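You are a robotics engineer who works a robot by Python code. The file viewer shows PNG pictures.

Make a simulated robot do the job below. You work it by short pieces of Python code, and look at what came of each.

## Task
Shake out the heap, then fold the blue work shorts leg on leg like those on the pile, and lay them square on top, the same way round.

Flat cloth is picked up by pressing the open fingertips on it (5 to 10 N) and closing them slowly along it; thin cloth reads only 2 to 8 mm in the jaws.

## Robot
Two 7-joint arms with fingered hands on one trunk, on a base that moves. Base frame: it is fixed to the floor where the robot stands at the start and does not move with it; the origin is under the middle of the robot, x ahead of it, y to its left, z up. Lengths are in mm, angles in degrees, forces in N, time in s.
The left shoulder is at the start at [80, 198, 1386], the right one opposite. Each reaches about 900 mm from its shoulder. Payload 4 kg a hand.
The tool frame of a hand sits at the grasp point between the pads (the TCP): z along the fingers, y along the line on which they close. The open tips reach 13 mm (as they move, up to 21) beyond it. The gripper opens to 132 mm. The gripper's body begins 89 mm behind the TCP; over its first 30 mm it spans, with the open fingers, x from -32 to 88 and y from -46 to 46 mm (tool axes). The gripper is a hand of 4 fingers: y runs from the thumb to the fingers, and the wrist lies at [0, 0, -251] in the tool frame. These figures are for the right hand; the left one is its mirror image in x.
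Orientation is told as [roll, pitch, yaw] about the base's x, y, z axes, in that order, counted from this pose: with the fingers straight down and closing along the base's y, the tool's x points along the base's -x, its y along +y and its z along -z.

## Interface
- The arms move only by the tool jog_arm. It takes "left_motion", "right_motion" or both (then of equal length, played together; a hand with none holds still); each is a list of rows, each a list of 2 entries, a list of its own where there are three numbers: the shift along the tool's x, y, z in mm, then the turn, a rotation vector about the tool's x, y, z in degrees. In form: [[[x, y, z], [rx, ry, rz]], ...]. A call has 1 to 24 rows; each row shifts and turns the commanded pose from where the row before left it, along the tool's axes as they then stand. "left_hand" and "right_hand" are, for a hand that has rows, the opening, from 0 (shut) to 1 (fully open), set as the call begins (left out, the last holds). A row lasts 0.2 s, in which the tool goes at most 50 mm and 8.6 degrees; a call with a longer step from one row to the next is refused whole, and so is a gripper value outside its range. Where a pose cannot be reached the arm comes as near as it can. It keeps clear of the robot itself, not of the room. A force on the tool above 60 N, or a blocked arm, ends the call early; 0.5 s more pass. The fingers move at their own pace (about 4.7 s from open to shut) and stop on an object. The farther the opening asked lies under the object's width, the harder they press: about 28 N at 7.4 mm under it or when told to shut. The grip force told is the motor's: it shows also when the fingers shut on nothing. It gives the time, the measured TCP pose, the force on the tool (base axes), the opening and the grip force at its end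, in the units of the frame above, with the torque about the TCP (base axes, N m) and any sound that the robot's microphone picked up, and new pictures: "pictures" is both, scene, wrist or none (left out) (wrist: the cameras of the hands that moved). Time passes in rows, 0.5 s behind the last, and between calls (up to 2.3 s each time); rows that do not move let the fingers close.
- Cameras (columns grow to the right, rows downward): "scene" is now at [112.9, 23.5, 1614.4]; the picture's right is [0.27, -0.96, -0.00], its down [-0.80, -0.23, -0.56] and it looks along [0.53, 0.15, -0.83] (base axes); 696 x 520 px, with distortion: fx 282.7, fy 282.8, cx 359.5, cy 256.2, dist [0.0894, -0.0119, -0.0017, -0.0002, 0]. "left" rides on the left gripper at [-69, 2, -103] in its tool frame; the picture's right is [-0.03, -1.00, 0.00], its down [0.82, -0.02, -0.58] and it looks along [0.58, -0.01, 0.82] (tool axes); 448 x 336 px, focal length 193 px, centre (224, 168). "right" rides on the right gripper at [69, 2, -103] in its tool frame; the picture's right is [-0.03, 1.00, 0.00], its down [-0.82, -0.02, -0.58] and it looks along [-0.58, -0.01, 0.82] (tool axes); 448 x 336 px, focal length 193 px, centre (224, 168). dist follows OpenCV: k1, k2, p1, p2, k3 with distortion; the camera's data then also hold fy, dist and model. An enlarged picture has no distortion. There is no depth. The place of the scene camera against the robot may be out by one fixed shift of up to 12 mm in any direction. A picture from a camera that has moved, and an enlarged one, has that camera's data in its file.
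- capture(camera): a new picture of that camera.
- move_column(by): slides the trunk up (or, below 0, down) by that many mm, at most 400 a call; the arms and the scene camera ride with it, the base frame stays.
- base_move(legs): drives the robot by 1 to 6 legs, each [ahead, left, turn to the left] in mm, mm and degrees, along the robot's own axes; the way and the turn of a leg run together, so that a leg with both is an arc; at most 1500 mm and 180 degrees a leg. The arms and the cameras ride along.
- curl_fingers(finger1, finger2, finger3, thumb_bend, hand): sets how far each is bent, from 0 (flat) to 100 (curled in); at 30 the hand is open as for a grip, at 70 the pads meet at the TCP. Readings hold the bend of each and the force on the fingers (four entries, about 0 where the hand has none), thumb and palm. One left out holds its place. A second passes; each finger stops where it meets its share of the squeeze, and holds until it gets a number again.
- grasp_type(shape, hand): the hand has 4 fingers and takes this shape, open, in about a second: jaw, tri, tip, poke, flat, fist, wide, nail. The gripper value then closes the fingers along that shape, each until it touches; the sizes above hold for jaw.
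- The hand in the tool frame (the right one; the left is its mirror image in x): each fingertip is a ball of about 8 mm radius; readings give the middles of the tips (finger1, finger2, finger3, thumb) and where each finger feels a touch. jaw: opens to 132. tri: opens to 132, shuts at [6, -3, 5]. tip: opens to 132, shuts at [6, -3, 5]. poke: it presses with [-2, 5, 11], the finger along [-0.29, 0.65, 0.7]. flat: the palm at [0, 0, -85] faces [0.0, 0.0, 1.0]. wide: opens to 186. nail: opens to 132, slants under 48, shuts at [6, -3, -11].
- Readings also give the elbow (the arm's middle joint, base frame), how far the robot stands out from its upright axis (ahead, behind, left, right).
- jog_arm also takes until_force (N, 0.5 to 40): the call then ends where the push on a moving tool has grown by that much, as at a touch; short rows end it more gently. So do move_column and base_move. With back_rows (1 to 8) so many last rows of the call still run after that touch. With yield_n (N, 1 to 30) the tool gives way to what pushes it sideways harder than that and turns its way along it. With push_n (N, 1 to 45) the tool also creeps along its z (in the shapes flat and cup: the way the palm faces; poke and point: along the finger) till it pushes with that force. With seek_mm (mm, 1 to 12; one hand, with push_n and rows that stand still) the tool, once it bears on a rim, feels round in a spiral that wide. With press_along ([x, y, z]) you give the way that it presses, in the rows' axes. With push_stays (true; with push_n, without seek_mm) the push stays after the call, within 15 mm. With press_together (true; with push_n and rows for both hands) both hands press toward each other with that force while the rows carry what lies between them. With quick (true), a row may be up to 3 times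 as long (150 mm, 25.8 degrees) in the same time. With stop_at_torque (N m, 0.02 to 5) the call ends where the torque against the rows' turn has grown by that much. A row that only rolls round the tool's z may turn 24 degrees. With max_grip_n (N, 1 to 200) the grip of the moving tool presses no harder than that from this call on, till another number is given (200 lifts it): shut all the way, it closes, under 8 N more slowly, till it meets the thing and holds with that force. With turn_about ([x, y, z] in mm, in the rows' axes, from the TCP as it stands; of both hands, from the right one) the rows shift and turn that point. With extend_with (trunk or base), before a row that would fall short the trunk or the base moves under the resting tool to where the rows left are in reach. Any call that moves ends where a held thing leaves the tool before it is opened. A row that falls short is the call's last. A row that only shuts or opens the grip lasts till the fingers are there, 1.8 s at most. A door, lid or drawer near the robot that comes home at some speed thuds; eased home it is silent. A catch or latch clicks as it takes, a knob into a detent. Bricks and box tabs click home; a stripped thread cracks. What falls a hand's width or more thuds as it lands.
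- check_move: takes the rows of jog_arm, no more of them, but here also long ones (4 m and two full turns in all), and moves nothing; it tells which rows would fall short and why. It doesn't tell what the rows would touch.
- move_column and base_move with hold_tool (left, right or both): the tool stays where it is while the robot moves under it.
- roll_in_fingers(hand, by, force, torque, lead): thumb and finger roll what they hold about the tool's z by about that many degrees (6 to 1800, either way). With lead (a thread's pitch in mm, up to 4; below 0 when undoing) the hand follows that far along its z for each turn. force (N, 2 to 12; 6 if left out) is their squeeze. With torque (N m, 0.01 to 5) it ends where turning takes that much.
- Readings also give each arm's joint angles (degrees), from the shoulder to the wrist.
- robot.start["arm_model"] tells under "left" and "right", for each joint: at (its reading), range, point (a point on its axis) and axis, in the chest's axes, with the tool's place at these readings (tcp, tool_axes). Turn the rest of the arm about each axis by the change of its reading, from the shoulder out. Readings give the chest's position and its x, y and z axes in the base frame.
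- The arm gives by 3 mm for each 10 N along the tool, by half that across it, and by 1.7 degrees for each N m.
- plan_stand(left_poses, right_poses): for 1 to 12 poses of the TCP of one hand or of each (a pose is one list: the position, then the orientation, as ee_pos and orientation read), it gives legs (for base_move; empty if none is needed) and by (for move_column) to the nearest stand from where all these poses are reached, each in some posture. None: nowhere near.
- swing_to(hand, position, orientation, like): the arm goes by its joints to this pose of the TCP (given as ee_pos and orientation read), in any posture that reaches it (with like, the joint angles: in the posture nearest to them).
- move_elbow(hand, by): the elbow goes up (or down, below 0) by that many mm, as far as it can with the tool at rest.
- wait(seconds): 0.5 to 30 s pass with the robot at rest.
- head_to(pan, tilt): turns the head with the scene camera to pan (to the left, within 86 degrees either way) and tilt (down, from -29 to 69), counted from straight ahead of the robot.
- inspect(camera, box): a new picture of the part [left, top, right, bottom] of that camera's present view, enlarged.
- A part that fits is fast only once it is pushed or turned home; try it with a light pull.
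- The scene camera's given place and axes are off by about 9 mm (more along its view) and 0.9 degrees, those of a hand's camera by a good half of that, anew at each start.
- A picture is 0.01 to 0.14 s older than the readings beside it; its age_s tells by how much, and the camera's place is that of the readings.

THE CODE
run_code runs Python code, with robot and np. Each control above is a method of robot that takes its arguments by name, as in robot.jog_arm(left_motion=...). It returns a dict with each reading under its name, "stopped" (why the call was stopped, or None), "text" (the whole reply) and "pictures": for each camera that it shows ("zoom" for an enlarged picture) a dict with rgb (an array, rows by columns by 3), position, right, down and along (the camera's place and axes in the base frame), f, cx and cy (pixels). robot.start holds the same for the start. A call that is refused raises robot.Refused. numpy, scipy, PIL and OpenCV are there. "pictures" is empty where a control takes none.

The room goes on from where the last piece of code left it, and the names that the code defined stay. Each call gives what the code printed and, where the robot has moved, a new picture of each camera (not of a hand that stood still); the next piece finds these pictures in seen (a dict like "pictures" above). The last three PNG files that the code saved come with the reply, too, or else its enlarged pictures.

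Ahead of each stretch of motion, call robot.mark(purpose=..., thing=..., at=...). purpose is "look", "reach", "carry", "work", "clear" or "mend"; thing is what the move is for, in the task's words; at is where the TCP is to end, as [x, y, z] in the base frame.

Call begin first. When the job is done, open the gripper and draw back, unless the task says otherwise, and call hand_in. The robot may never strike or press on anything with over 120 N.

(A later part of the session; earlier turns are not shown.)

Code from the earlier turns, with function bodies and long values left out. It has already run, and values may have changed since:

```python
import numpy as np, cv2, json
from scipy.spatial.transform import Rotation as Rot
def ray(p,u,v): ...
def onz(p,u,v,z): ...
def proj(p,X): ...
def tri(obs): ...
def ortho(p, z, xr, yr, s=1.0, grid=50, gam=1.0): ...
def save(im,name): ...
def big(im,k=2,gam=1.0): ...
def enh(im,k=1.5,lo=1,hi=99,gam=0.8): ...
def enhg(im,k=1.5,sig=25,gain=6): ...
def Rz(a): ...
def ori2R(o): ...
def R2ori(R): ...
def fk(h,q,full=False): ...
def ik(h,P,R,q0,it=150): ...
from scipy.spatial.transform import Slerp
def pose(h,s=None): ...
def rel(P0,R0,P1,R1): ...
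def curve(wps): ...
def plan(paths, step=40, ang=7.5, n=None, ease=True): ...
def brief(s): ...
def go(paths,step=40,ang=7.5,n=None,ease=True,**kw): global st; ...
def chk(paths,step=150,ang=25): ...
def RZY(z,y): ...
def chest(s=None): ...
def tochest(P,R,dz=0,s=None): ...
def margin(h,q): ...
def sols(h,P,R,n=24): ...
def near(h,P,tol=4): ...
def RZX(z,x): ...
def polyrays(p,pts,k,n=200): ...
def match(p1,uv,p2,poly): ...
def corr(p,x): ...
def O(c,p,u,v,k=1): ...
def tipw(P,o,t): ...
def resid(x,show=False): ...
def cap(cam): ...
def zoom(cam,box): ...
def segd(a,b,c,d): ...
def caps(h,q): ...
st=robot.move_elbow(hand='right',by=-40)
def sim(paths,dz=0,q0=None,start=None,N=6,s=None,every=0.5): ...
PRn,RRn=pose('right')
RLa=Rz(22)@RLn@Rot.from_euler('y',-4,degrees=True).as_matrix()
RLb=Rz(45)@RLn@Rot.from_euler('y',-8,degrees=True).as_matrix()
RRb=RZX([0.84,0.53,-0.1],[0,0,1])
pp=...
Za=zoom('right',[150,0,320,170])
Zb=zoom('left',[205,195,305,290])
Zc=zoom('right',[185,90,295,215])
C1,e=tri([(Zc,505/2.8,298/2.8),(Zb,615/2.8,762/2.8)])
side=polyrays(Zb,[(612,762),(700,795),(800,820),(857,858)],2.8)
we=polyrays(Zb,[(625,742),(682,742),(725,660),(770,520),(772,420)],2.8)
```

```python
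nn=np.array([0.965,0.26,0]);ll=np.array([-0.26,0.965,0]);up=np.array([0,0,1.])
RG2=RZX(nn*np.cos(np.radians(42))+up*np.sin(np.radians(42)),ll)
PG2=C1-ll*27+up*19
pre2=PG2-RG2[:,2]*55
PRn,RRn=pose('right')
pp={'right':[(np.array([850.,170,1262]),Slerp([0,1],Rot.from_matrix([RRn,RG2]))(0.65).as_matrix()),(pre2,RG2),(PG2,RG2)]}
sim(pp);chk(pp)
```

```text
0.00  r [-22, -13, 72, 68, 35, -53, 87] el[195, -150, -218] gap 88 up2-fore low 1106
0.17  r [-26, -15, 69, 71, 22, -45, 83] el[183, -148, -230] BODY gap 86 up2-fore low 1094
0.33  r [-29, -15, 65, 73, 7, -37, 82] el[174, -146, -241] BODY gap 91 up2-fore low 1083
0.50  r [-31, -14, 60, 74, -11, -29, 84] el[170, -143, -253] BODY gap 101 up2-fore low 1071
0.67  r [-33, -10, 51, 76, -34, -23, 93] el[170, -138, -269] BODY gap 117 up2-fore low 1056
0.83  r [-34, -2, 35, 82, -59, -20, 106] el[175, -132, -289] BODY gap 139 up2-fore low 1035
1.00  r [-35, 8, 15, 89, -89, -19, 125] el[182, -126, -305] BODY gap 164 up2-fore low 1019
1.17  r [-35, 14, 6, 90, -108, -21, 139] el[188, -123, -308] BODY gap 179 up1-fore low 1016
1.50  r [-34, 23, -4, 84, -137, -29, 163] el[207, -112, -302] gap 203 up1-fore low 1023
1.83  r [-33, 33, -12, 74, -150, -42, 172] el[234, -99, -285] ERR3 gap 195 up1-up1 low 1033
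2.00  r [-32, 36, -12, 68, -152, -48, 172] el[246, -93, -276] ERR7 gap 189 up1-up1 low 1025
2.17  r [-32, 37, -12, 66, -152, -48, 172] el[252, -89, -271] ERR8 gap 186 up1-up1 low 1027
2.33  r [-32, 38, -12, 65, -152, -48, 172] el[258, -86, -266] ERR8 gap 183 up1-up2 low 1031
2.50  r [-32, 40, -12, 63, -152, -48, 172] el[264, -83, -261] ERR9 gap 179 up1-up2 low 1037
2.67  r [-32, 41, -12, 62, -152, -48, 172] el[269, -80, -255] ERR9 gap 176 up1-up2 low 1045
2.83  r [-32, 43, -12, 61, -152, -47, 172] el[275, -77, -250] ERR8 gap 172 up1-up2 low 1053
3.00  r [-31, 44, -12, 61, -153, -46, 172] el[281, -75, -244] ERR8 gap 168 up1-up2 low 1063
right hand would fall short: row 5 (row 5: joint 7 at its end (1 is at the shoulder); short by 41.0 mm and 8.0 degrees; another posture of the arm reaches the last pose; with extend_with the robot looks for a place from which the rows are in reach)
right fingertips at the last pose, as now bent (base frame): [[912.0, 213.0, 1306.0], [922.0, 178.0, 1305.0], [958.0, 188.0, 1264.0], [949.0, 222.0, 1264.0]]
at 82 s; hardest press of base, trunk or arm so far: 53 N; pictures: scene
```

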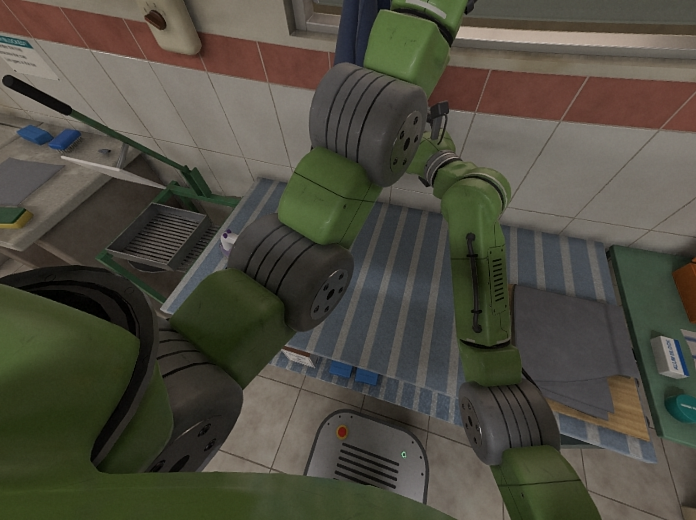

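```python
PLn,RLn=pose('left');PRn,RRn=pose('right')
pin=PLn+RLn@[-18,0,7]
def scen(dpsi,sh,pitch=38,back=0,dz=0,yawoff=0):
    Q=Rz(dpsi);T=lambda X:pin+sh+Q@(X-pin)
    RG=RZX(Rz(yawoff)@Q@(nn*np.cos(np.radians(pitch))+up*np.sin(np.radians(pitch))),Rz(yawoff)@Q@ll)
    PG=T(C1-ll*27+up*19);b=np.array([back,0,0])
    ql,el=ik('left',*tochest(T(PLn)+b,Q@RLn,dz),st['left_joint angles'])
    o=[]
    for d in(50,0):
        qr,er=ik('right',*tochest(PG-RG[:,2]*d+b,RG,dz),[-25,0,60,50,-100,-45,120])
        o.append((qr.round().astype(int).tolist(),fk('right',qr,True)[2][3].round().tolist(),round(er)))
    cl=min(segd(a[1],a[2],b_[1],b_[2])-a[3]-b_[3] for a in caps('left',ql) for b_ in caps('right',qr))
    print(dpsi,sh,back,dz,'L',ql.round().astype(int).tolist(),round(el),'R',o,round(cl))
for dpsi in(0,-20,-40):
    for sh in([0,0,0],[20,0,30],[20,-60,30]):
        scen(dpsi,np.array(sh))
```

```text
0 [0 0 0] 0 0 L [-19, 83, 28, 30, -21, -111, 147] 0 R [([-32, 20, 19, 53, -154, -43, 172], [242.0, -98.0, -265.0], 0), ([-31, 33, 8, 53, -155, -41, 172], [276.0, -81.0, -243.0], 0)] 183
0 [20  0 30] 0 0 L [-18, 100, 15, 19, -23, -105, 150] 0 R [([-31, 22, 25, 48, -155, -41, 172], [258.0, -92.0, -246.0], 0), ([-30, 36, 10, 49, -156, -39, 172], [293.0, -75.0, -224.0], 0)] 204
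0 [ 20 -60  30] 0 0 L [-24, 122, -14, 15, -29, -101, 159] 8 R [([-25, 33, -12, 82, -159, -30, 172], [246.0, -119.0, -285.0], 7), ([-25, 41, -12, 74, -160, -29, 172], [281.0, -104.0, -256.0], 8)] 226
-20 [0 0 0] 0 0 L [-13, 67, 44, 42, 1, -109, 127] 0 R [([-42, 27, 25, 32, -123, -69, 148], [251.0, -43.0, -223.0], 0), ([-39, 36, 21, 27, -125, -66, 149], [280.0, -32.0, -195.0], 0)] 110
-20 [20  0 30] 0 0 L [-12, 78, 37, 35, -1, -105, 127] 0 R [([-41, 30, 26, 31, -124, -65, 146], [264.0, -38.0, -208.0], 0), ([-38, 41, 20, 25, -126, -64, 148], [295.0, -27.0, -175.0], 0)] 115
-20 [ 20 -60  30] 0 0 L [-18, 83, 32, 31, -8, -103, 131] 0 R [([-35, 19, 33, 40, -128, -57, 145], [249.0, -77.0, -233.0], 0), ([-33, 28, 30, 35, -130, -54, 146], [281.0, -66.0, -206.0], 0)] 155
-40 [0 0 0] 0 0 L [-2, 61, 52, 46, 28, -109, 114] 0 R [([-49, 66, -13, 17, -102, -101, 150], [283.0, 35.0, -140.0], 19), ([-45, 71, -14, 15, -105, -97, 149], [303.0, 29.0, -116.0], 20)] 47
-40 [20  0 30] 0 0 L [-2, 72, 45, 39, 27, -105, 112] 0 R [([-47, 69, -13, 17, -104, -97, 147], [292.0, 35.0, -126.0], 19), ([-44, 73, -14, 16, -108, -92, 146], [311.0, 27.0, -104.0], 23)] 58
-40 [ 20 -60  30] 0 0 L [-10, 74, 42, 37, 19, -103, 115] 0 R [([-43, 50, 10, 19, -107, -92, 144], [291.0, 1.0, -162.0], 0), ([-40, 58, 4, 16, -109, -89, 144], [316.0, -0.0, -133.0], 0)] 80
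at 82 s; hardest press of base, trunk or arm so far: 53 N; pictures: none, as the robot has not moved
```

```python
Q=Rz(-20);sh=np.array([20.,-35,30]);T=lambda X:pin+sh+Q@(X-pin)
def dirv(yaw,pitch): return np.array([np.cos(np.radians(yaw))*np.cos(np.radians(pitch)),np.sin(np.radians(yaw))*np.cos(np.radians(pitch)),np.sin(np.radians(pitch))])
RG2=RZX(dirv(-5,40),Q@ll);PG2=T(C1-ll*27+up*19);pre2=PG2-RG2[:,2]*58
Rm=RZX(dirv(0,8),[0,0.7,0.7])
pp={'left':[(T(PLn)*0.8+PLn*0.2,Rz(-16)@RLn),(T(PLn),Q@RLn)],'right':[(np.array([895.,135,1290]),Rm),(pre2,RG2)]}
print(PG2,pre2)
sim(pp,every=0.25);chk(pp,step=50,ang=10)
```

```text
[ 938.2654541   180.24288042 1311.1337906 ] [ 894.00394816  184.11526042 1273.85210923]
0.00  l [-19, 83, 28, 30, -21, -111, 147] el[372, 96, 73] r [-22, -13, 72, 68, 35, -53, 87] el[195, -150, -218] gap 88 up2-fore low 1106
0.50  l [-18, 83, 30, 31, -16, -107, 140] el[370, 100, 77] r [-28, -8, 66, 66, -3, -44, 89] el[201, -132, -224] gap 81 up2-fore low 1101
1.00  l [-17, 81, 33, 33, -9, -105, 133] el[370, 109, 75] r [-35, 2, 50, 66, -49, -40, 105] el[211, -107, -243] gap 99 up2-fore low 1082
1.50  l [-16, 81, 33, 32, -7, -104, 131] el[370, 111, 78] r [-37, 14, 28, 66, -95, -42, 126] el[223, -89, -262] gap 149 up1-fore low 1062
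2.00  l [-16, 81, 34, 33, -5, -104, 129] el[370, 114, 78] r [-38, 30, 11, 51, -127, -60, 144] el[255, -62, -248] gap 169 up1-fore low 1056
every row is in reach
left fingertips at the last pose, as now bent (base frame): [[988.0, 218.0, 1625.0], [974.0, 218.0, 1592.0], [976.0, 209.0, 1590.0], [991.0, 204.0, 1622.0]]
right fingertips at the last pose, as now bent (base frame): [[881.0, 204.0, 1299.0], [879.0, 168.0, 1298.0], [914.0, 165.0, 1256.0], [917.0, 200.0, 1256.0]]
at 82 s; hardest press of base, trunk or arm so far: 53 N; pictures: scene
```

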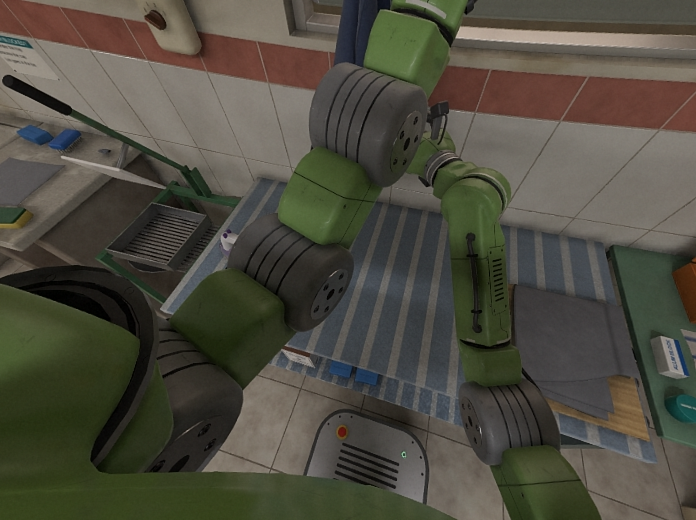

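```python
pre2=PG2-RG2[:,2]*64
pp['right']=[(np.array([888.,135,1290]),Rm),(pre2,RG2)]
robot.mark(purpose='reach',thing='blue work shorts (other side of the waistband)',at=PG2.tolist())
go(pp,step=20,ang=5.5)
st=robot.wait(seconds=1.0)
R7=cap('right')
Za=zoom('right',[150,30,320,200]);save(enh(Za['rgb'],2.8,0.5,80,0.7),'a.png')
Zb=zoom('left',[205,195,305,290]);save(enh(Zb['rgb'],2.8,0.5,95,0.6),'b.png')
```

```text
t 87.1 stopped None chest z 1386.2 base [191.6, 118.4, -5.1]
left [977.4, 210.3, 1609.4] [31.0, -64.7, -13.9] F [1.7, 1.1, -6.3] w 0.0 grip 28.0 [0.1, 0.0, 0.0, 0.0, 0.0, 0.1] q [-16.1, 81.1, 34.2, 32.7, -4.9, -104.2, 129.5]
right [889.9, 185.0, 1270.4] [129.9, 0.1, -95.1] F [0.9, -2.1, -4.6] w 39.4 grip 0.0 [0.0, 0.1, 0.0, 0.0, 0.1, 0.0] q [-38.1, 29.2, 11.0, 52.3, -126.5, -59.8, 143.6]
["left joints allow a turn about the tool's z of: [300.0, -40.0]", "right joints allow a turn about the tool's z of: [30.0, -330.0]", 'hardest press of base, trunk or arm so far: 53 N', 'stops so far: 3']
at 89 s; hardest press of base, trunk or arm so far: 53 N; pictures: scene, right, left, a.png, b.png
```

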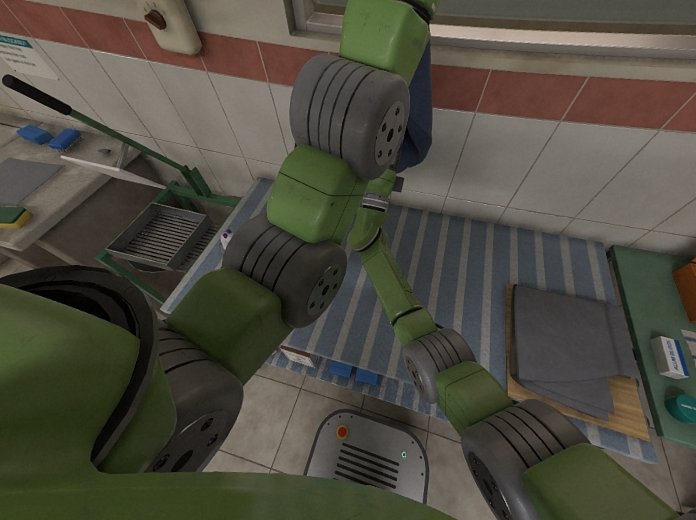

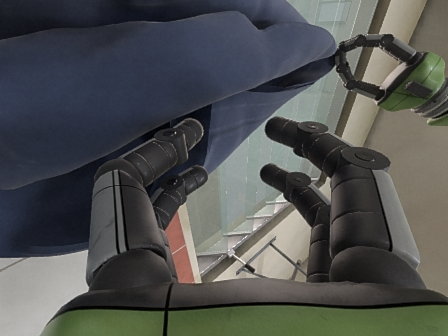

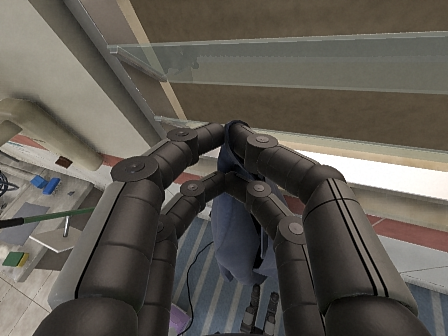

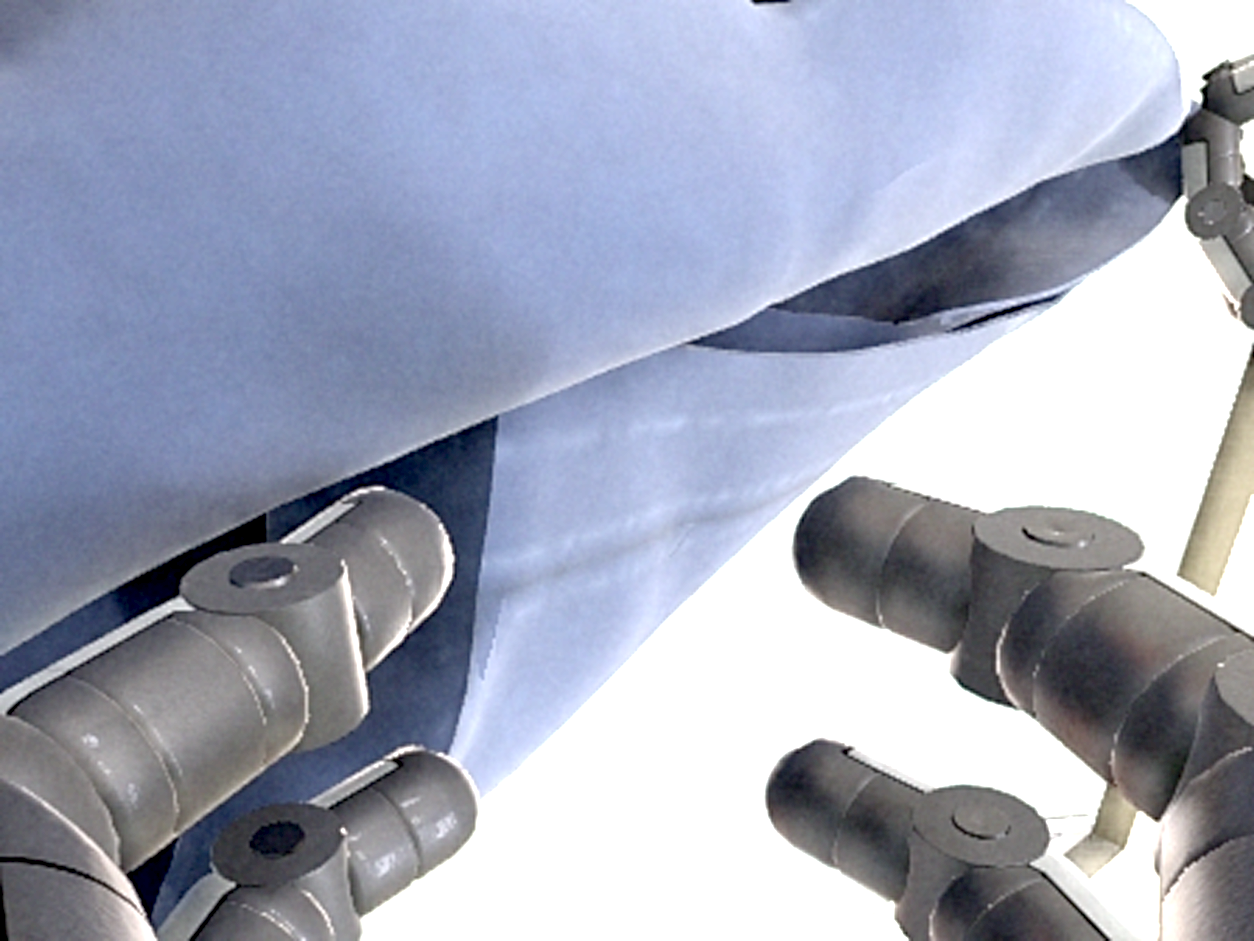

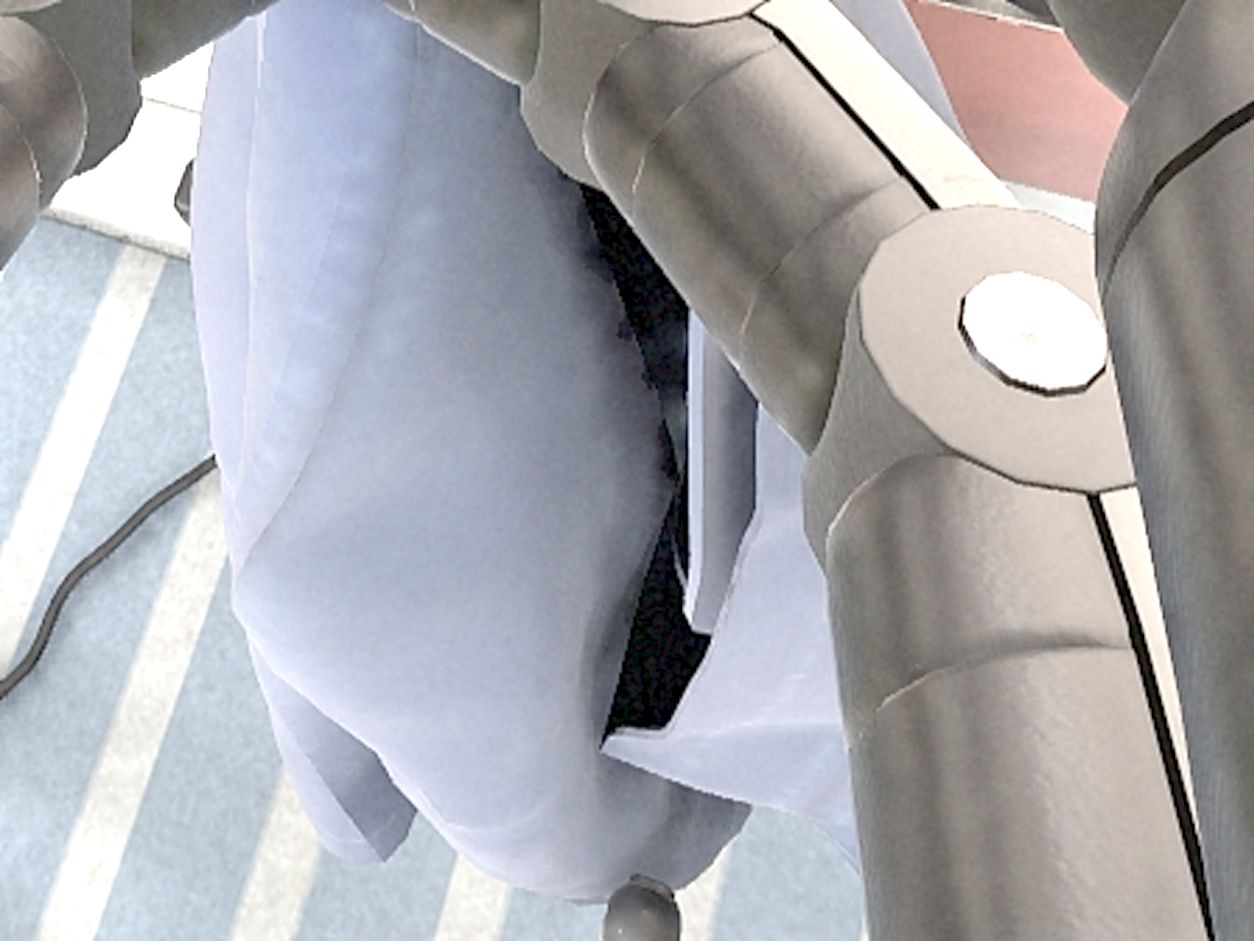

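```python
side=polyrays(Zb,[(602,748),(680,782),(750,806),(800,812),(857,862)],2.8)
pts=[]
for uv in [(497,420),(490,500),(480,585)]:
    X,e=match(Za,np.array(uv)/2.8,Zb,side);pts.append(X);print(uv,X,e)
Cn=onz(Zb,602/2.8,748/2.8,pts[0][2]+2);print(Cn,T(C1))
im=enh(Za['rgb'],2.8,0.5,80,0.7)
P,R=pose('right');tips=np.array(st['right_fingertips'])
for f in (0,.33,.66,1):
  for u,v in proj(Za,P+(PG2-P)*f+tips@R.T): cv2.circle(im,(int(u*2.8),int(v*2.8)),5,(255,0,0),-1)
u,v=proj(Za,Cn)[0];cv2.circle(im,(int(u*2.8),int(v*2.8)),5,(0,255,0),-1)
save(im,'a.png')
```

```text
(497, 420) [ 938.7  200.5 1289.9] 0.01
(490, 500) [ 937.8  188.5 1287.6] 0.03
(480, 585) [ 938.4  173.8 1285.7] 0.04
[ 940.29804297  212.29178411 1291.9       ] [ 940.58014674  207.12755306 1292.1337906 ]
at 89 s; hardest press of base, trunk or arm so far: 53 N; pictures: a.png
```

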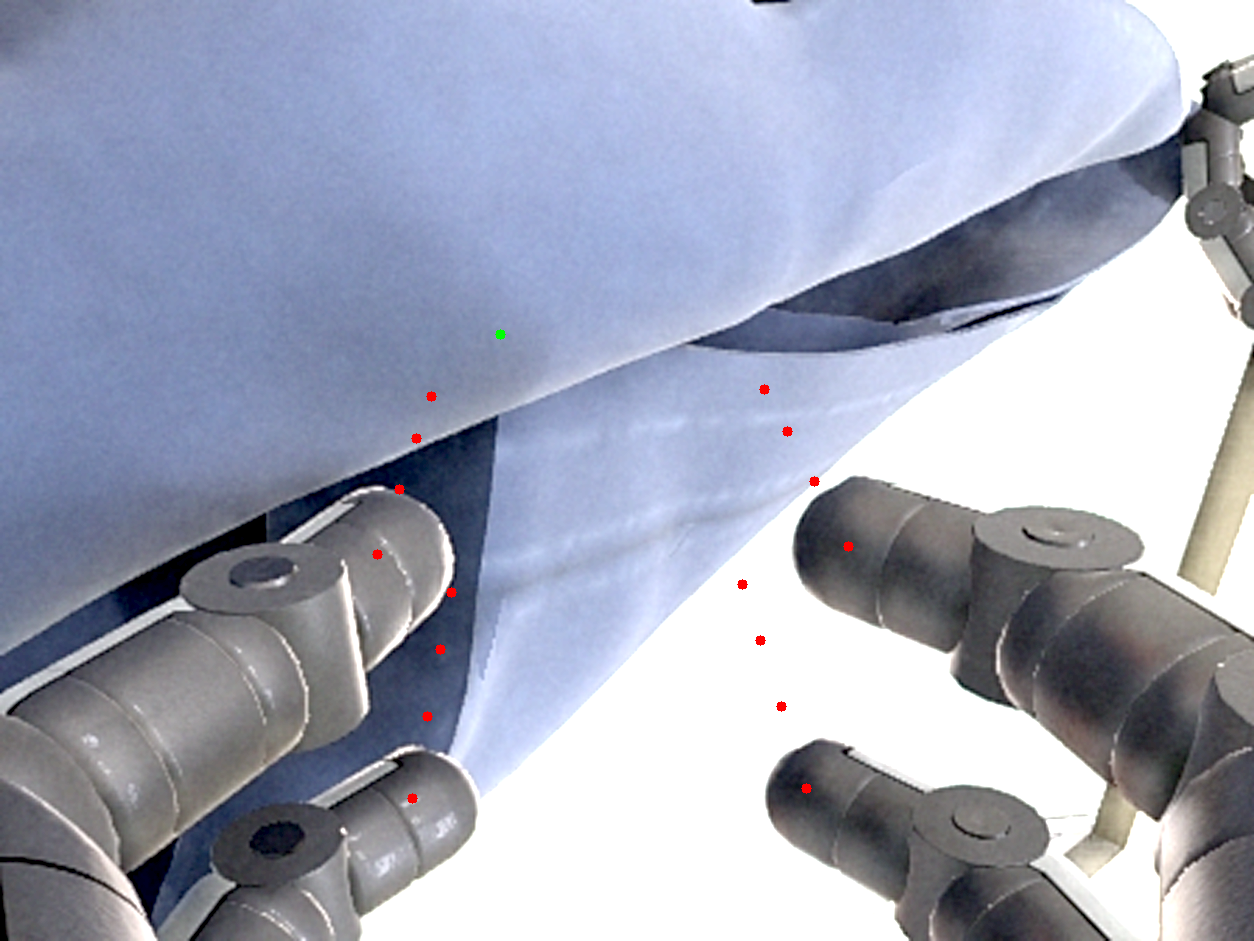

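```python
PG2=np.array([939.,184,1307])
go({'right':[(PG2-RG2[:,2]*22-RG2[:,1]*5,RG2),(PG2,RG2)]},step=14)
Za=zoom('right',[150,30,320,200]);save(enh(Za['rgb'],2.8,0.5,80,0.7),'a.png')
Zb=zoom('left',[205,195,305,290]);save(enh(Zb['rgb'],2.8,0.5,95,0.6),'b.png')
```

```text
t 90.2 stopped None chest z 1386.2 base [191.6, 118.4, -5.1]
left [977.1, 210.3, 1609.7] [31.0, -64.7, -13.9] F [1.8, 1.0, -6.1] w 0.0 grip 27.3 [0.1, 0.0, 0.0, 0.0, 0.0, 0.0] q [-16.1, 81.0, 34.3, 32.7, -4.9, -104.3, 129.5]
right [938.9, 184.2, 1307.4] [130.5, -0.2, -95.1] F [2.1, -0.4, -4.7] w 39.4 grip 0.0 [0.0, 0.0, 0.0, 0.0, 0.0, 0.1] q [-35.2, 41.2, 7.3, 42.7, -129.8, -59.2, 147.6]
["right joints allow a turn about the tool's z of: [20.0, -330.0]", 'hardest press of base, trunk or arm so far: 53 N', 'stops so far: 3']
at 91 s; hardest press of base, trunk or arm so far: 53 N; pictures: scene, right, a.png, b.png
```

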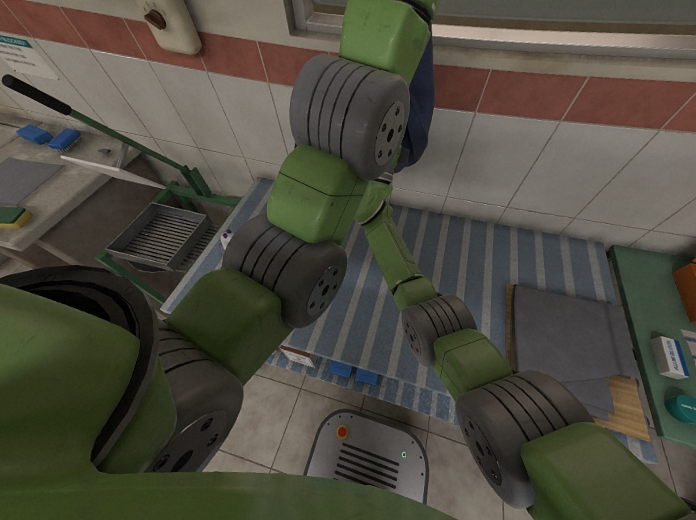

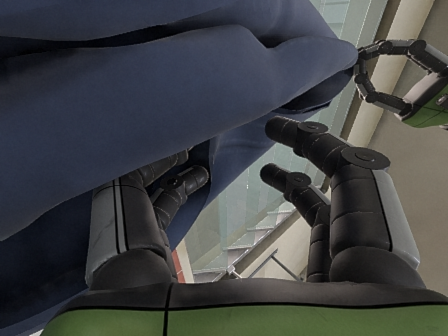

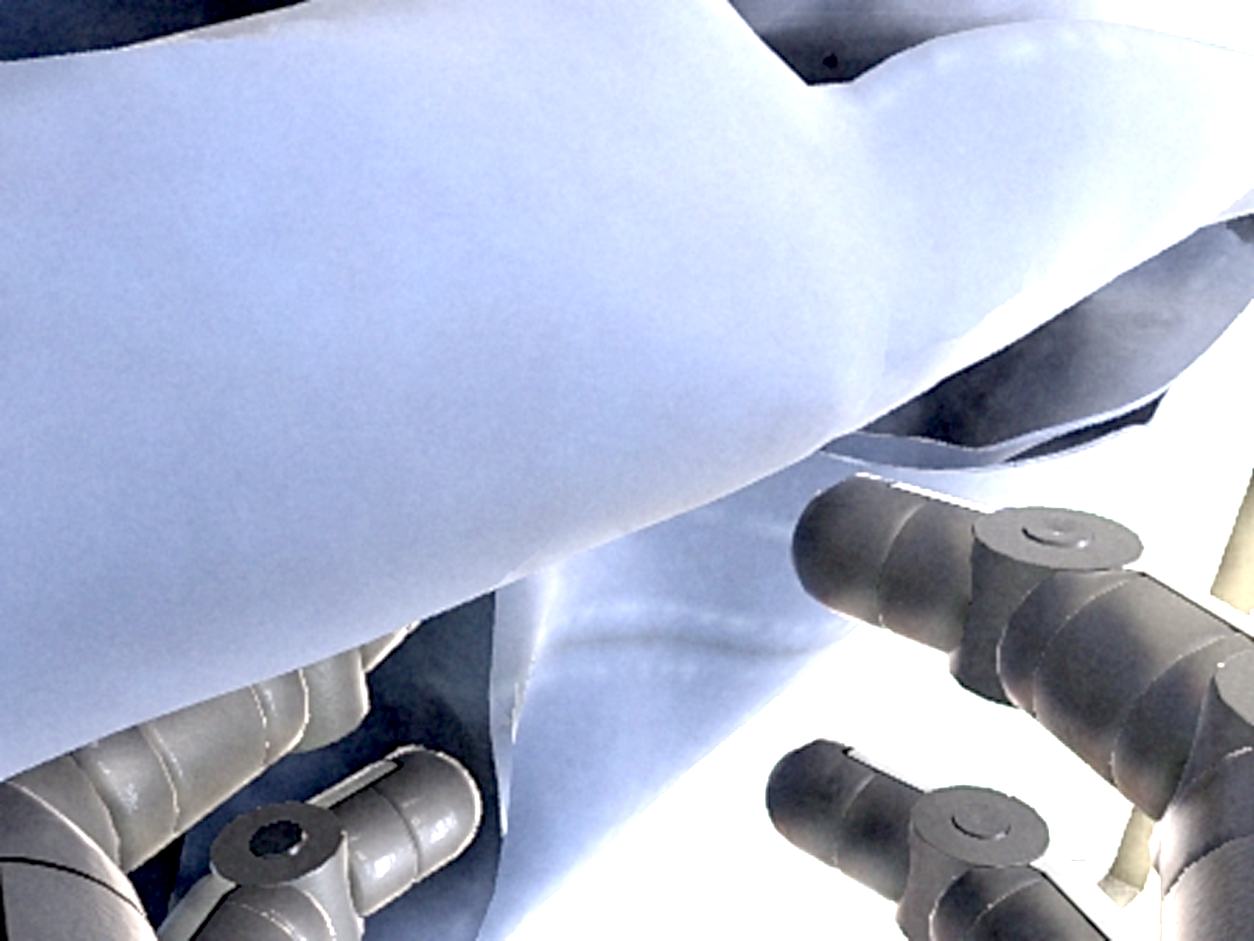

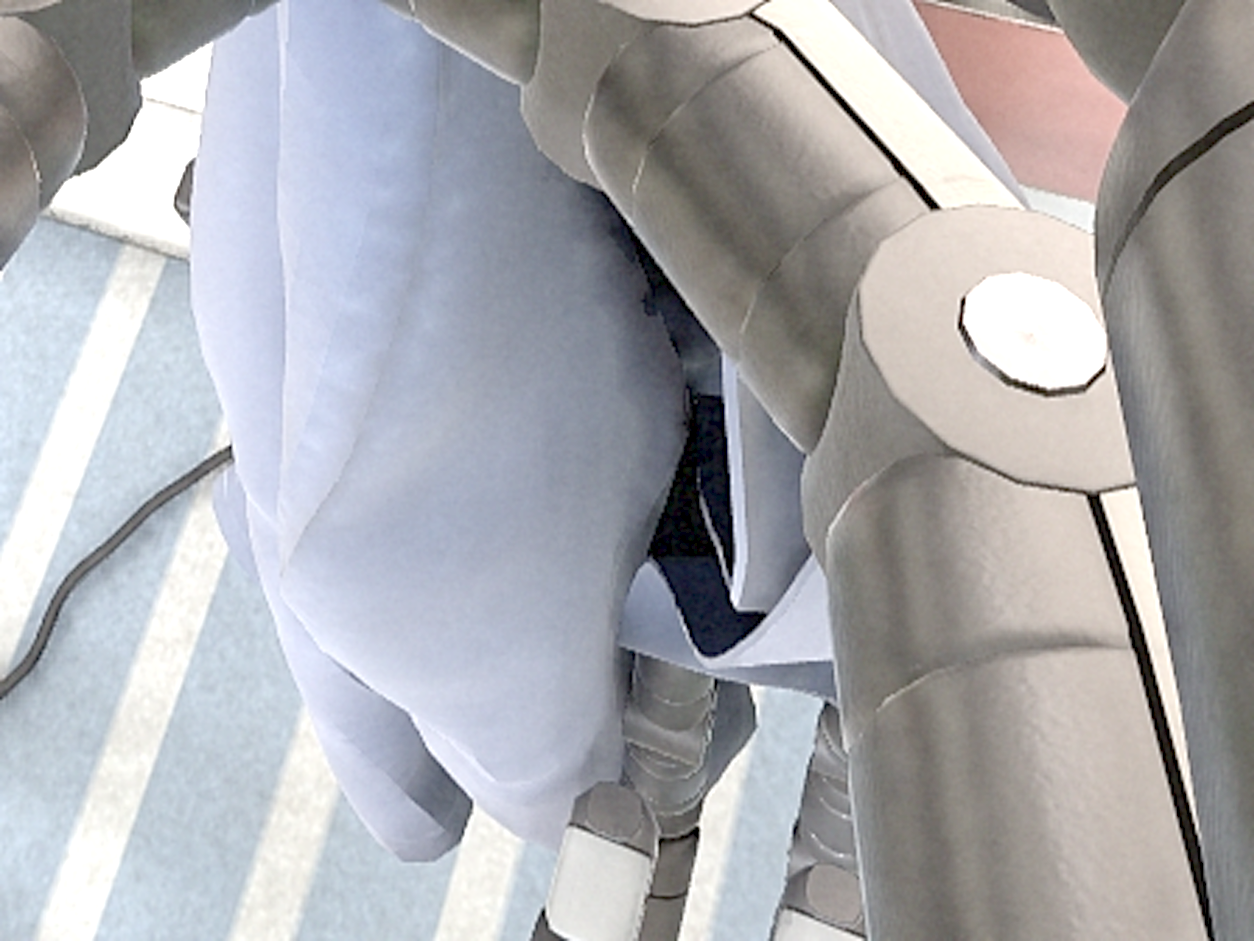

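```python
P,R=pose('right')
side=polyrays(Zb,[(600,644),(620,648),(700,672),(835,697),(900,715)],2.8)
for uv in [(497,600),(490,690),(500,800)]:
    X,e=match(Za,np.array(uv)/2.8,Zb,side);print(uv,X,e,(R.T@(X-P)).round(1))
Xc=onz(Zb,620/2.8,648/2.8,1291);print(Xc,R.T@(Xc-P))
for z in (1310,1330): Xc=onz(Zb,650/2.8,562/2.8,z);print(Xc,R.T@(Xc-P))
```

```text
(497, 600) [ 956.8  191.7 1303.8] 0.01 [  9.1 -13.9  10.7]
(490, 690) [ 957.8  177.5 1303.2] 0.03 [ -5.  -15.8  12. ]
(500, 800) [ 957.2  158.5 1304. ] 0.74 [-24.  -16.   13.3]
[ 958.62500784  211.9393021  1291.        ] [ 29.43999239 -23.55079114   2.48030238]
[ 972.8040776   207.15162894 1310.        ] [ 25.86541075 -18.56099398  25.87457783]
[ 969.88868083  205.45450301 1330.        ] [23.84604034 -1.57021805 36.76564991]
at 91 s; hardest press of base, trunk or arm so far: 53 N; pictures: none, as the robot has not moved
```

```python
P,R=pose('right')
go({'right':[(P+R@[-8,-9,13],R),(P+R@[-8,-2,29],R)]},step=8)
Za=zoom('right',[150,60,320,230]);save(enh(Za['rgb'],2.8,0.5,80,0.7),'a.png')
Zb=zoom('left',[205,195,305,290]);save(enh(Zb['rgb'],2.8,0.5,95,0.6),'b.png')
```

```text
t 93.5 stopped None chest z 1386.2 base [191.6, 118.4, -5.1]
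left [977.3, 210.3, 1609.6] [31.0, -64.7, -13.9] F [1.9, 1.0, -5.9] w 0.0 grip 28.4 [0.0, 0.0, 0.0, 0.0, 0.0, 0.0] q [-16.1, 81.0, 34.3, 32.7, -4.9, -104.3, 129.5]
right [961.3, 174.3, 1324.4] [130.5, -0.3, -95.1] F [1.8, -1.7, -6.6] w 39.4 grip 0.1 [0.1, 0.1, 0.0, 0.1, 0.0, 0.0] q [-33.2, 45.9, 5.9, 39.3, -131.6, -58.0, 149.4]
["right joints allow a turn about the tool's z of: [20.0, -330.0]", 'hardest press of base, trunk or arm so far: 53 N', 'stops so far: 3']
at 94 s; hardest press of base, trunk or arm so far: 53 N; pictures: scene, right, a.png, b.png
```

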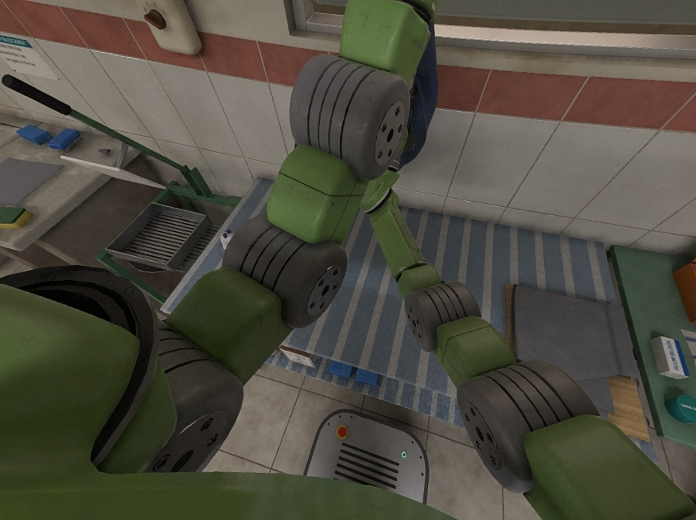

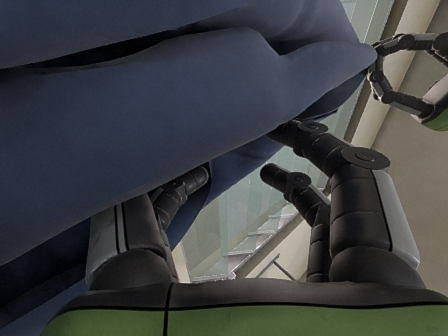

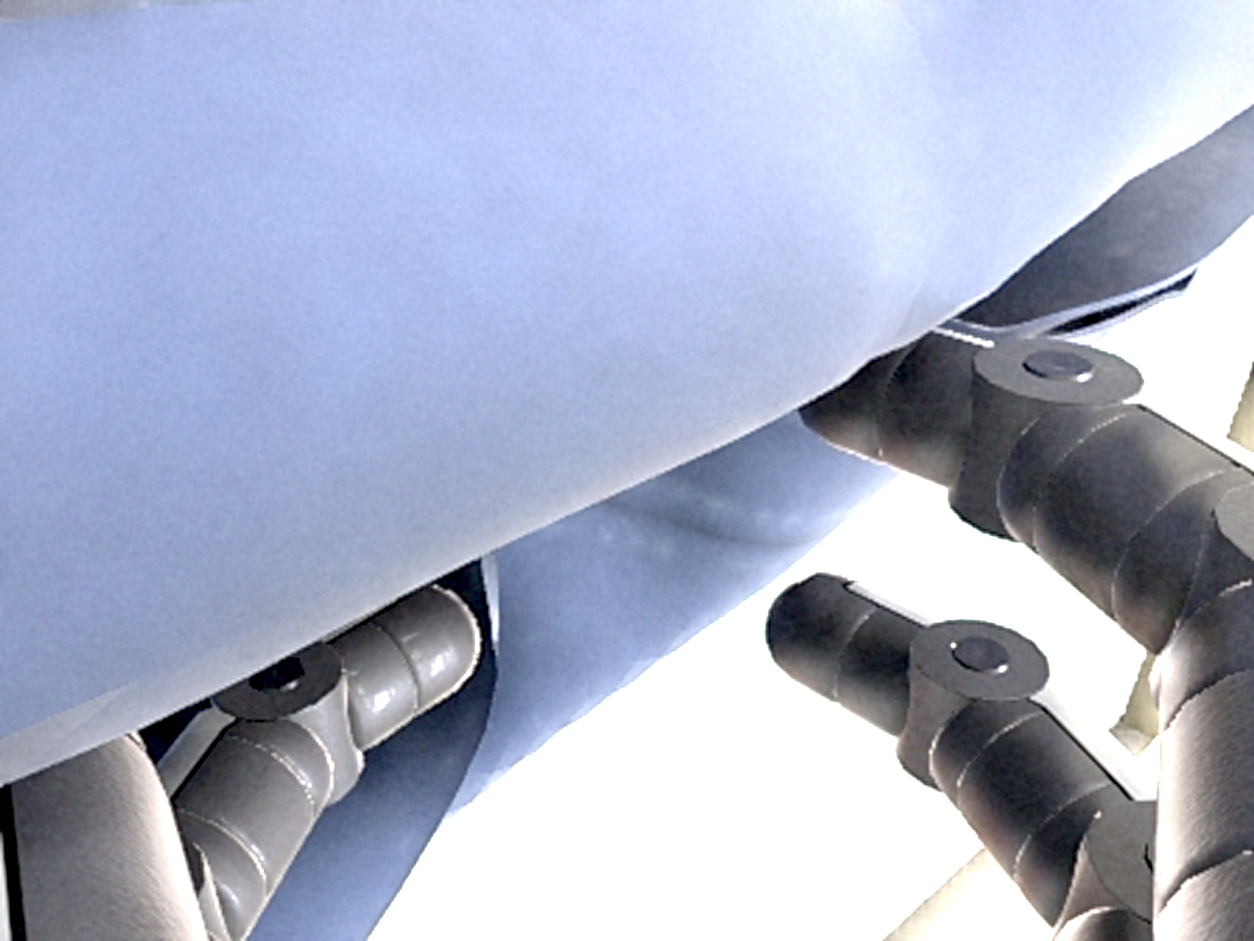

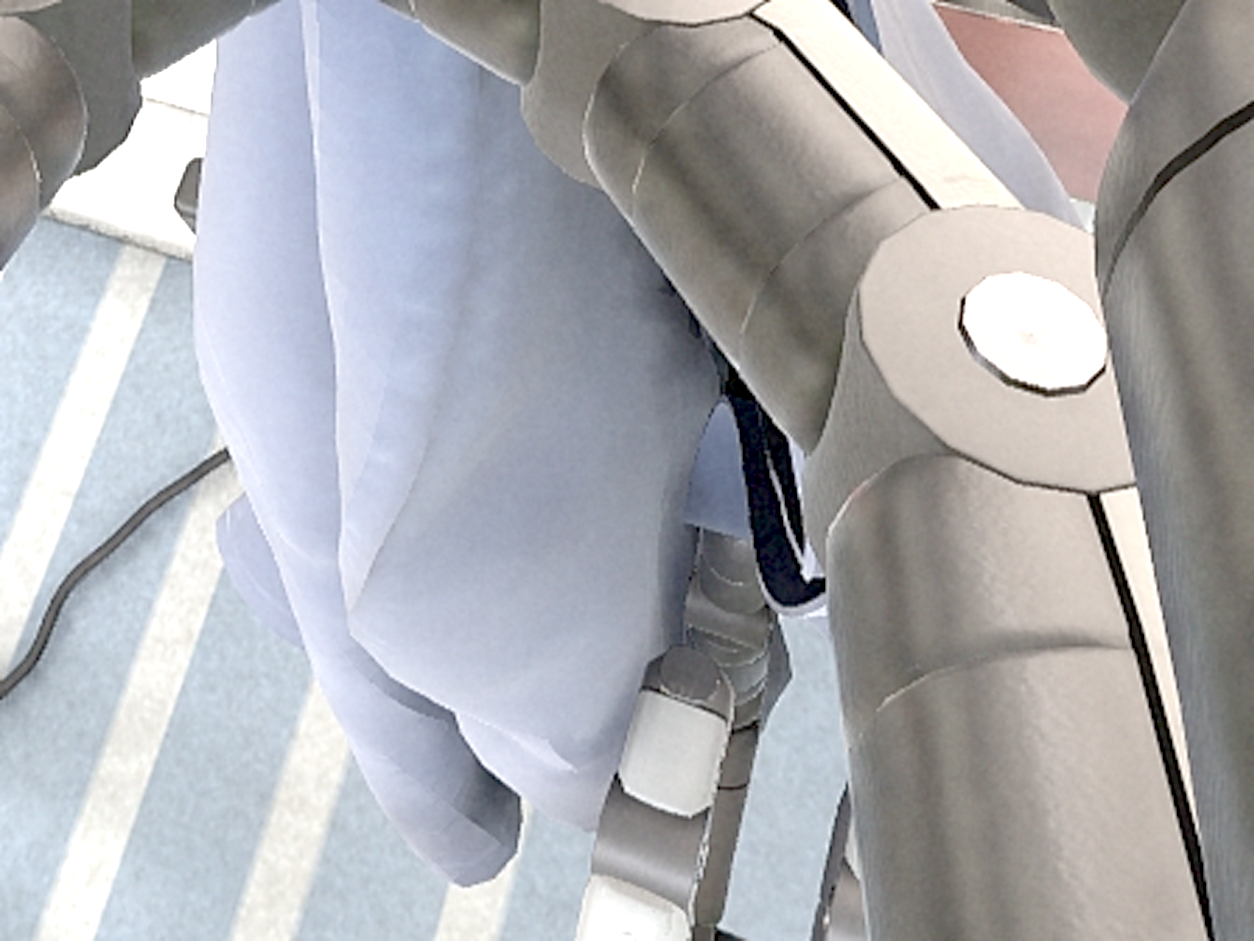

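```python
P,R=pose('right')
robot.mark(purpose='mend',thing='blue work shorts (other side of the waistband)',at=[950,180,1305])
go({'right':[(P+[-6,2,-47],R)]},step=14)
Za=zoom('right',[150,30,320,200]);save(enh(Za['rgb'],2.8,0.5,80,0.7),'a.png')
Zb=zoom('left',[205,195,305,290]);save(enh(Zb['rgb'],2.8,0.5,95,0.6),'b.png')
```

```text
t 95.0 stopped None chest z 1386.2 base [191.6, 118.4, -5.1]
left [977.4, 210.4, 1609.5] [31.0, -64.7, -13.9] F [1.8, 1.1, -6.2] w 0.0 grip 27.6 [0.0, 0.0, 0.0, 0.0, 0.0, 0.1] q [-16.1, 81.0, 34.3, 32.7, -4.9, -104.3, 129.5]
right [955.1, 176.7, 1277.2] [130.5, -0.3, -95.1] F [0.3, -1.7, -1.3] w 39.4 grip 0.1 [0.0, 0.0, 0.0, 0.0, 0.0, 0.0] q [-33.7, 50.3, -1.4, 32.7, -131.7, -68.1, 158.1]
["right joints allow a turn about the tool's z of: [10.0, -340.0]", 'hardest press of base, trunk or arm so far: 53 N', 'stops so far: 3']
at 95 s; hardest press of base, trunk or arm so far: 53 N; pictures: scene, right, a.png, b.png
```

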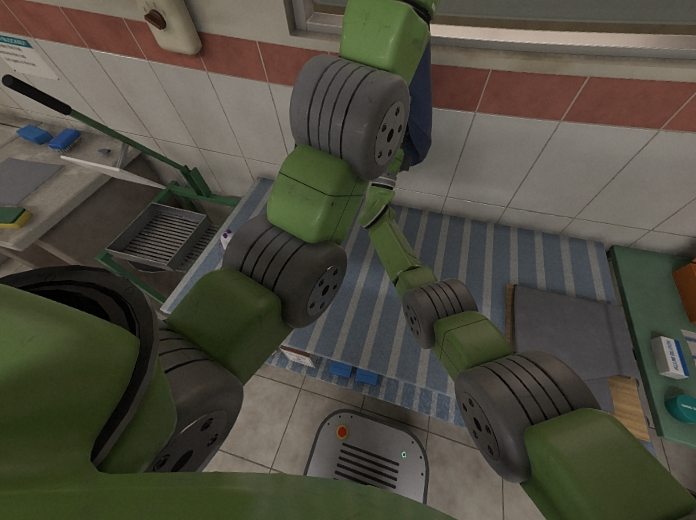

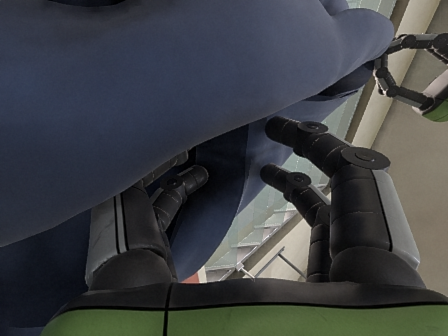

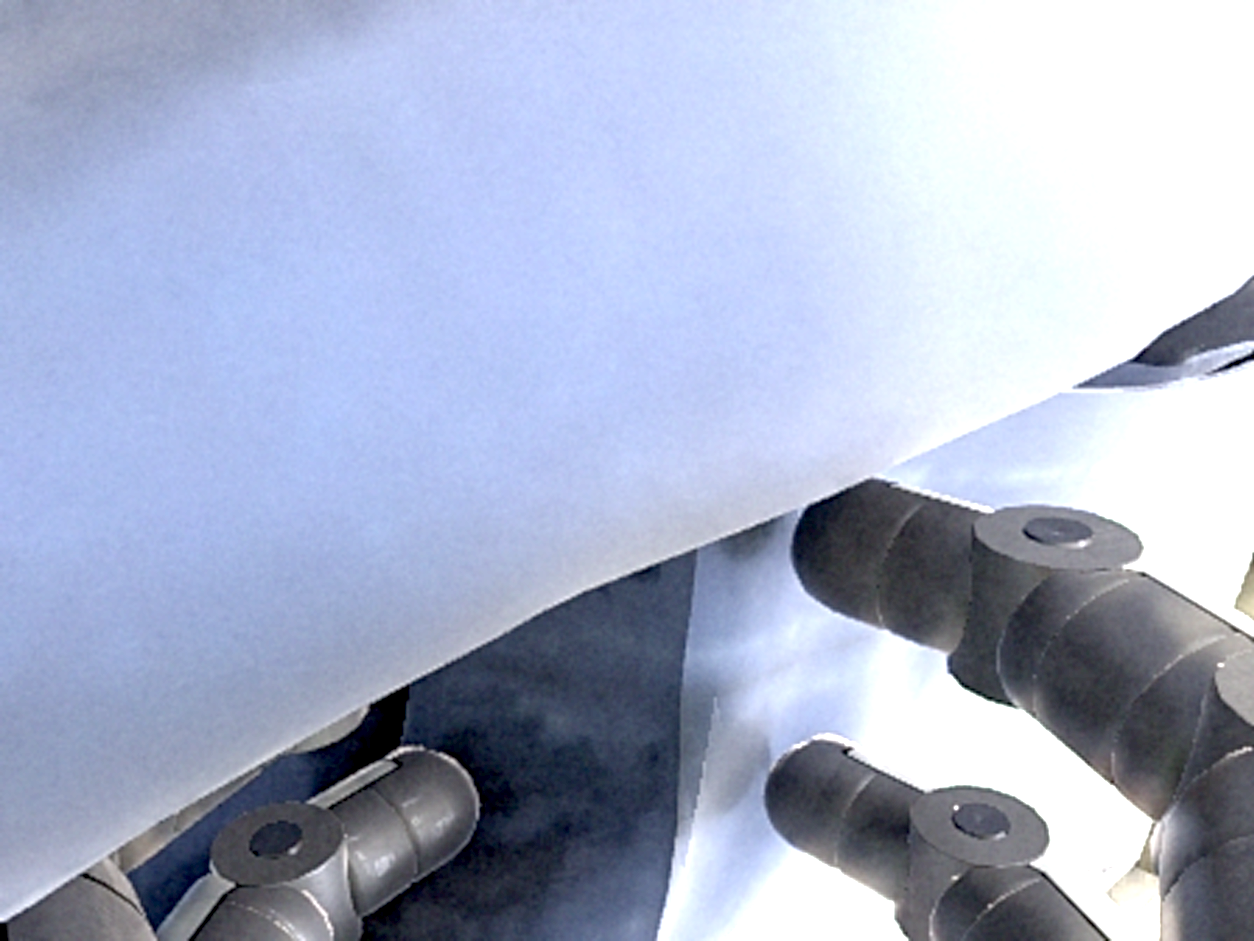

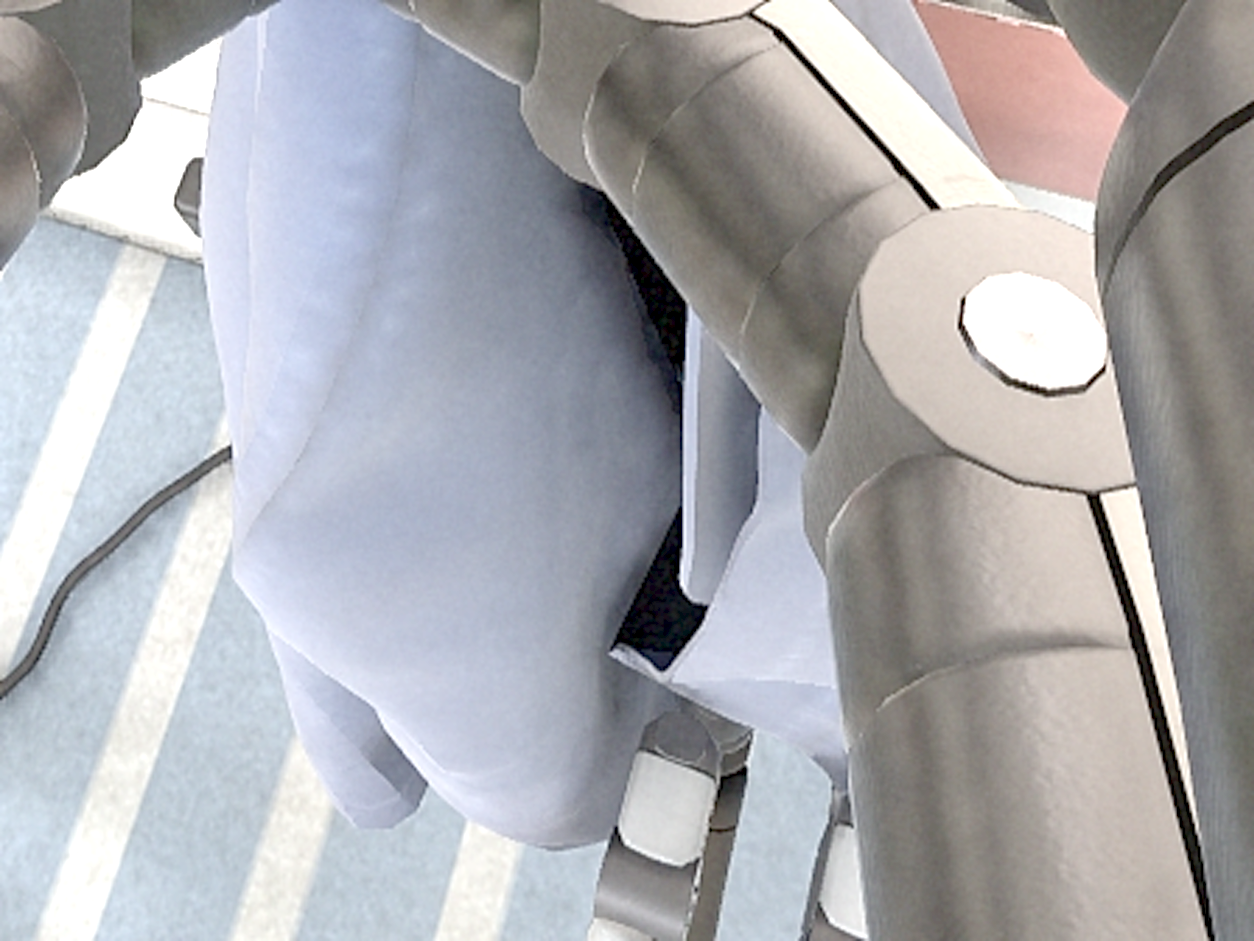

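```python
P,R=pose('right')
side=polyrays(Zb,[(612,652),(700,703),(780,742),(835,780),(900,830)],2.8)
for uv in [(695,560),(682,700),(678,830)]:
    X,e=match(Za,np.array(uv)/2.8,Zb,side);print(uv,X,e,(R.T@(X-P)).round(1))
Xc=onz(Zb,612/2.8,652/2.8,1290);print(Xc,R.T@(Xc-P))
print(P+np.array(st['right_fingertips'])@R.T)
```

```text
(695, 560) [ 952.7  194.5 1286.8] 0.0 [17.5  9.9  3.3]
(682, 700) [ 949.2  177.8 1283.6] 0.0 [ 0.5  8.7 -0.4]
(678, 830) [ 943.5  162.6 1279.3] 0.03 [-15.1   8.2  -6.5]
[ 957.60290151  213.47265807 1290.        ] [36.78204573 10.3836762   7.84813851]
[[ 942.43502261  195.72976253 1301.71053826]
 [ 940.11090892  160.19097936 1300.90842437]
 [ 974.79138505  157.07826176 1259.36921922]
 [ 978.8518704   192.55989205 1259.67965535]]
at 95 s; hardest press of base, trunk or arm so far: 53 N; pictures: none, as the robot has not moved
```

```python
robot.mark(purpose='reach',thing='blue work shorts (other side of the waistband)',at=[946,181,1305])
go({'right':[(np.array([947.,180,1284]),R),(np.array([946.,181,1305]),R)]},step=9)
Za=zoom('right',[150,60,320,230]);save(enh(Za['rgb'],2.8,0.5,80,0.7),'a.png')
Zb=zoom('left',[205,195,305,290]);save(enh(Zb['rgb'],2.8,0.5,95,0.6),'b.png')
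```

```text
t 96.8 stopped None chest z 1386.2 base [191.6, 118.4, -5.1]
left [977.3, 210.4, 1609.6] [31.0, -64.7, -13.9] F [1.8, 1.0, -6.1] w 0.0 grip 27.7 [0.0, 0.1, 0.0, 0.1, 0.1, 0.1] q [-16.1, 81.0, 34.3, 32.7, -4.9, -104.3, 129.5]
right [946.0, 180.1, 1305.8] [130.5, -0.3, -95.2] F [0.9, -2.2, -5.0] w 39.4 grip 0.0 [0.0, 0.0, 0.0, 0.0, 0.0, 0.1] q [-34.5, 43.2, 5.4, 41.6, -130.6, -59.8, 149.2]
["right joints allow a turn about the tool's z of: [20.0, -330.0]", 'hardest press of base, trunk or arm so far: 53 N', 'stops so far: 3']
at 97 s; hardest press of base, trunk or arm so far: 53 N; pictures: scene, right, a.png, b.png
```

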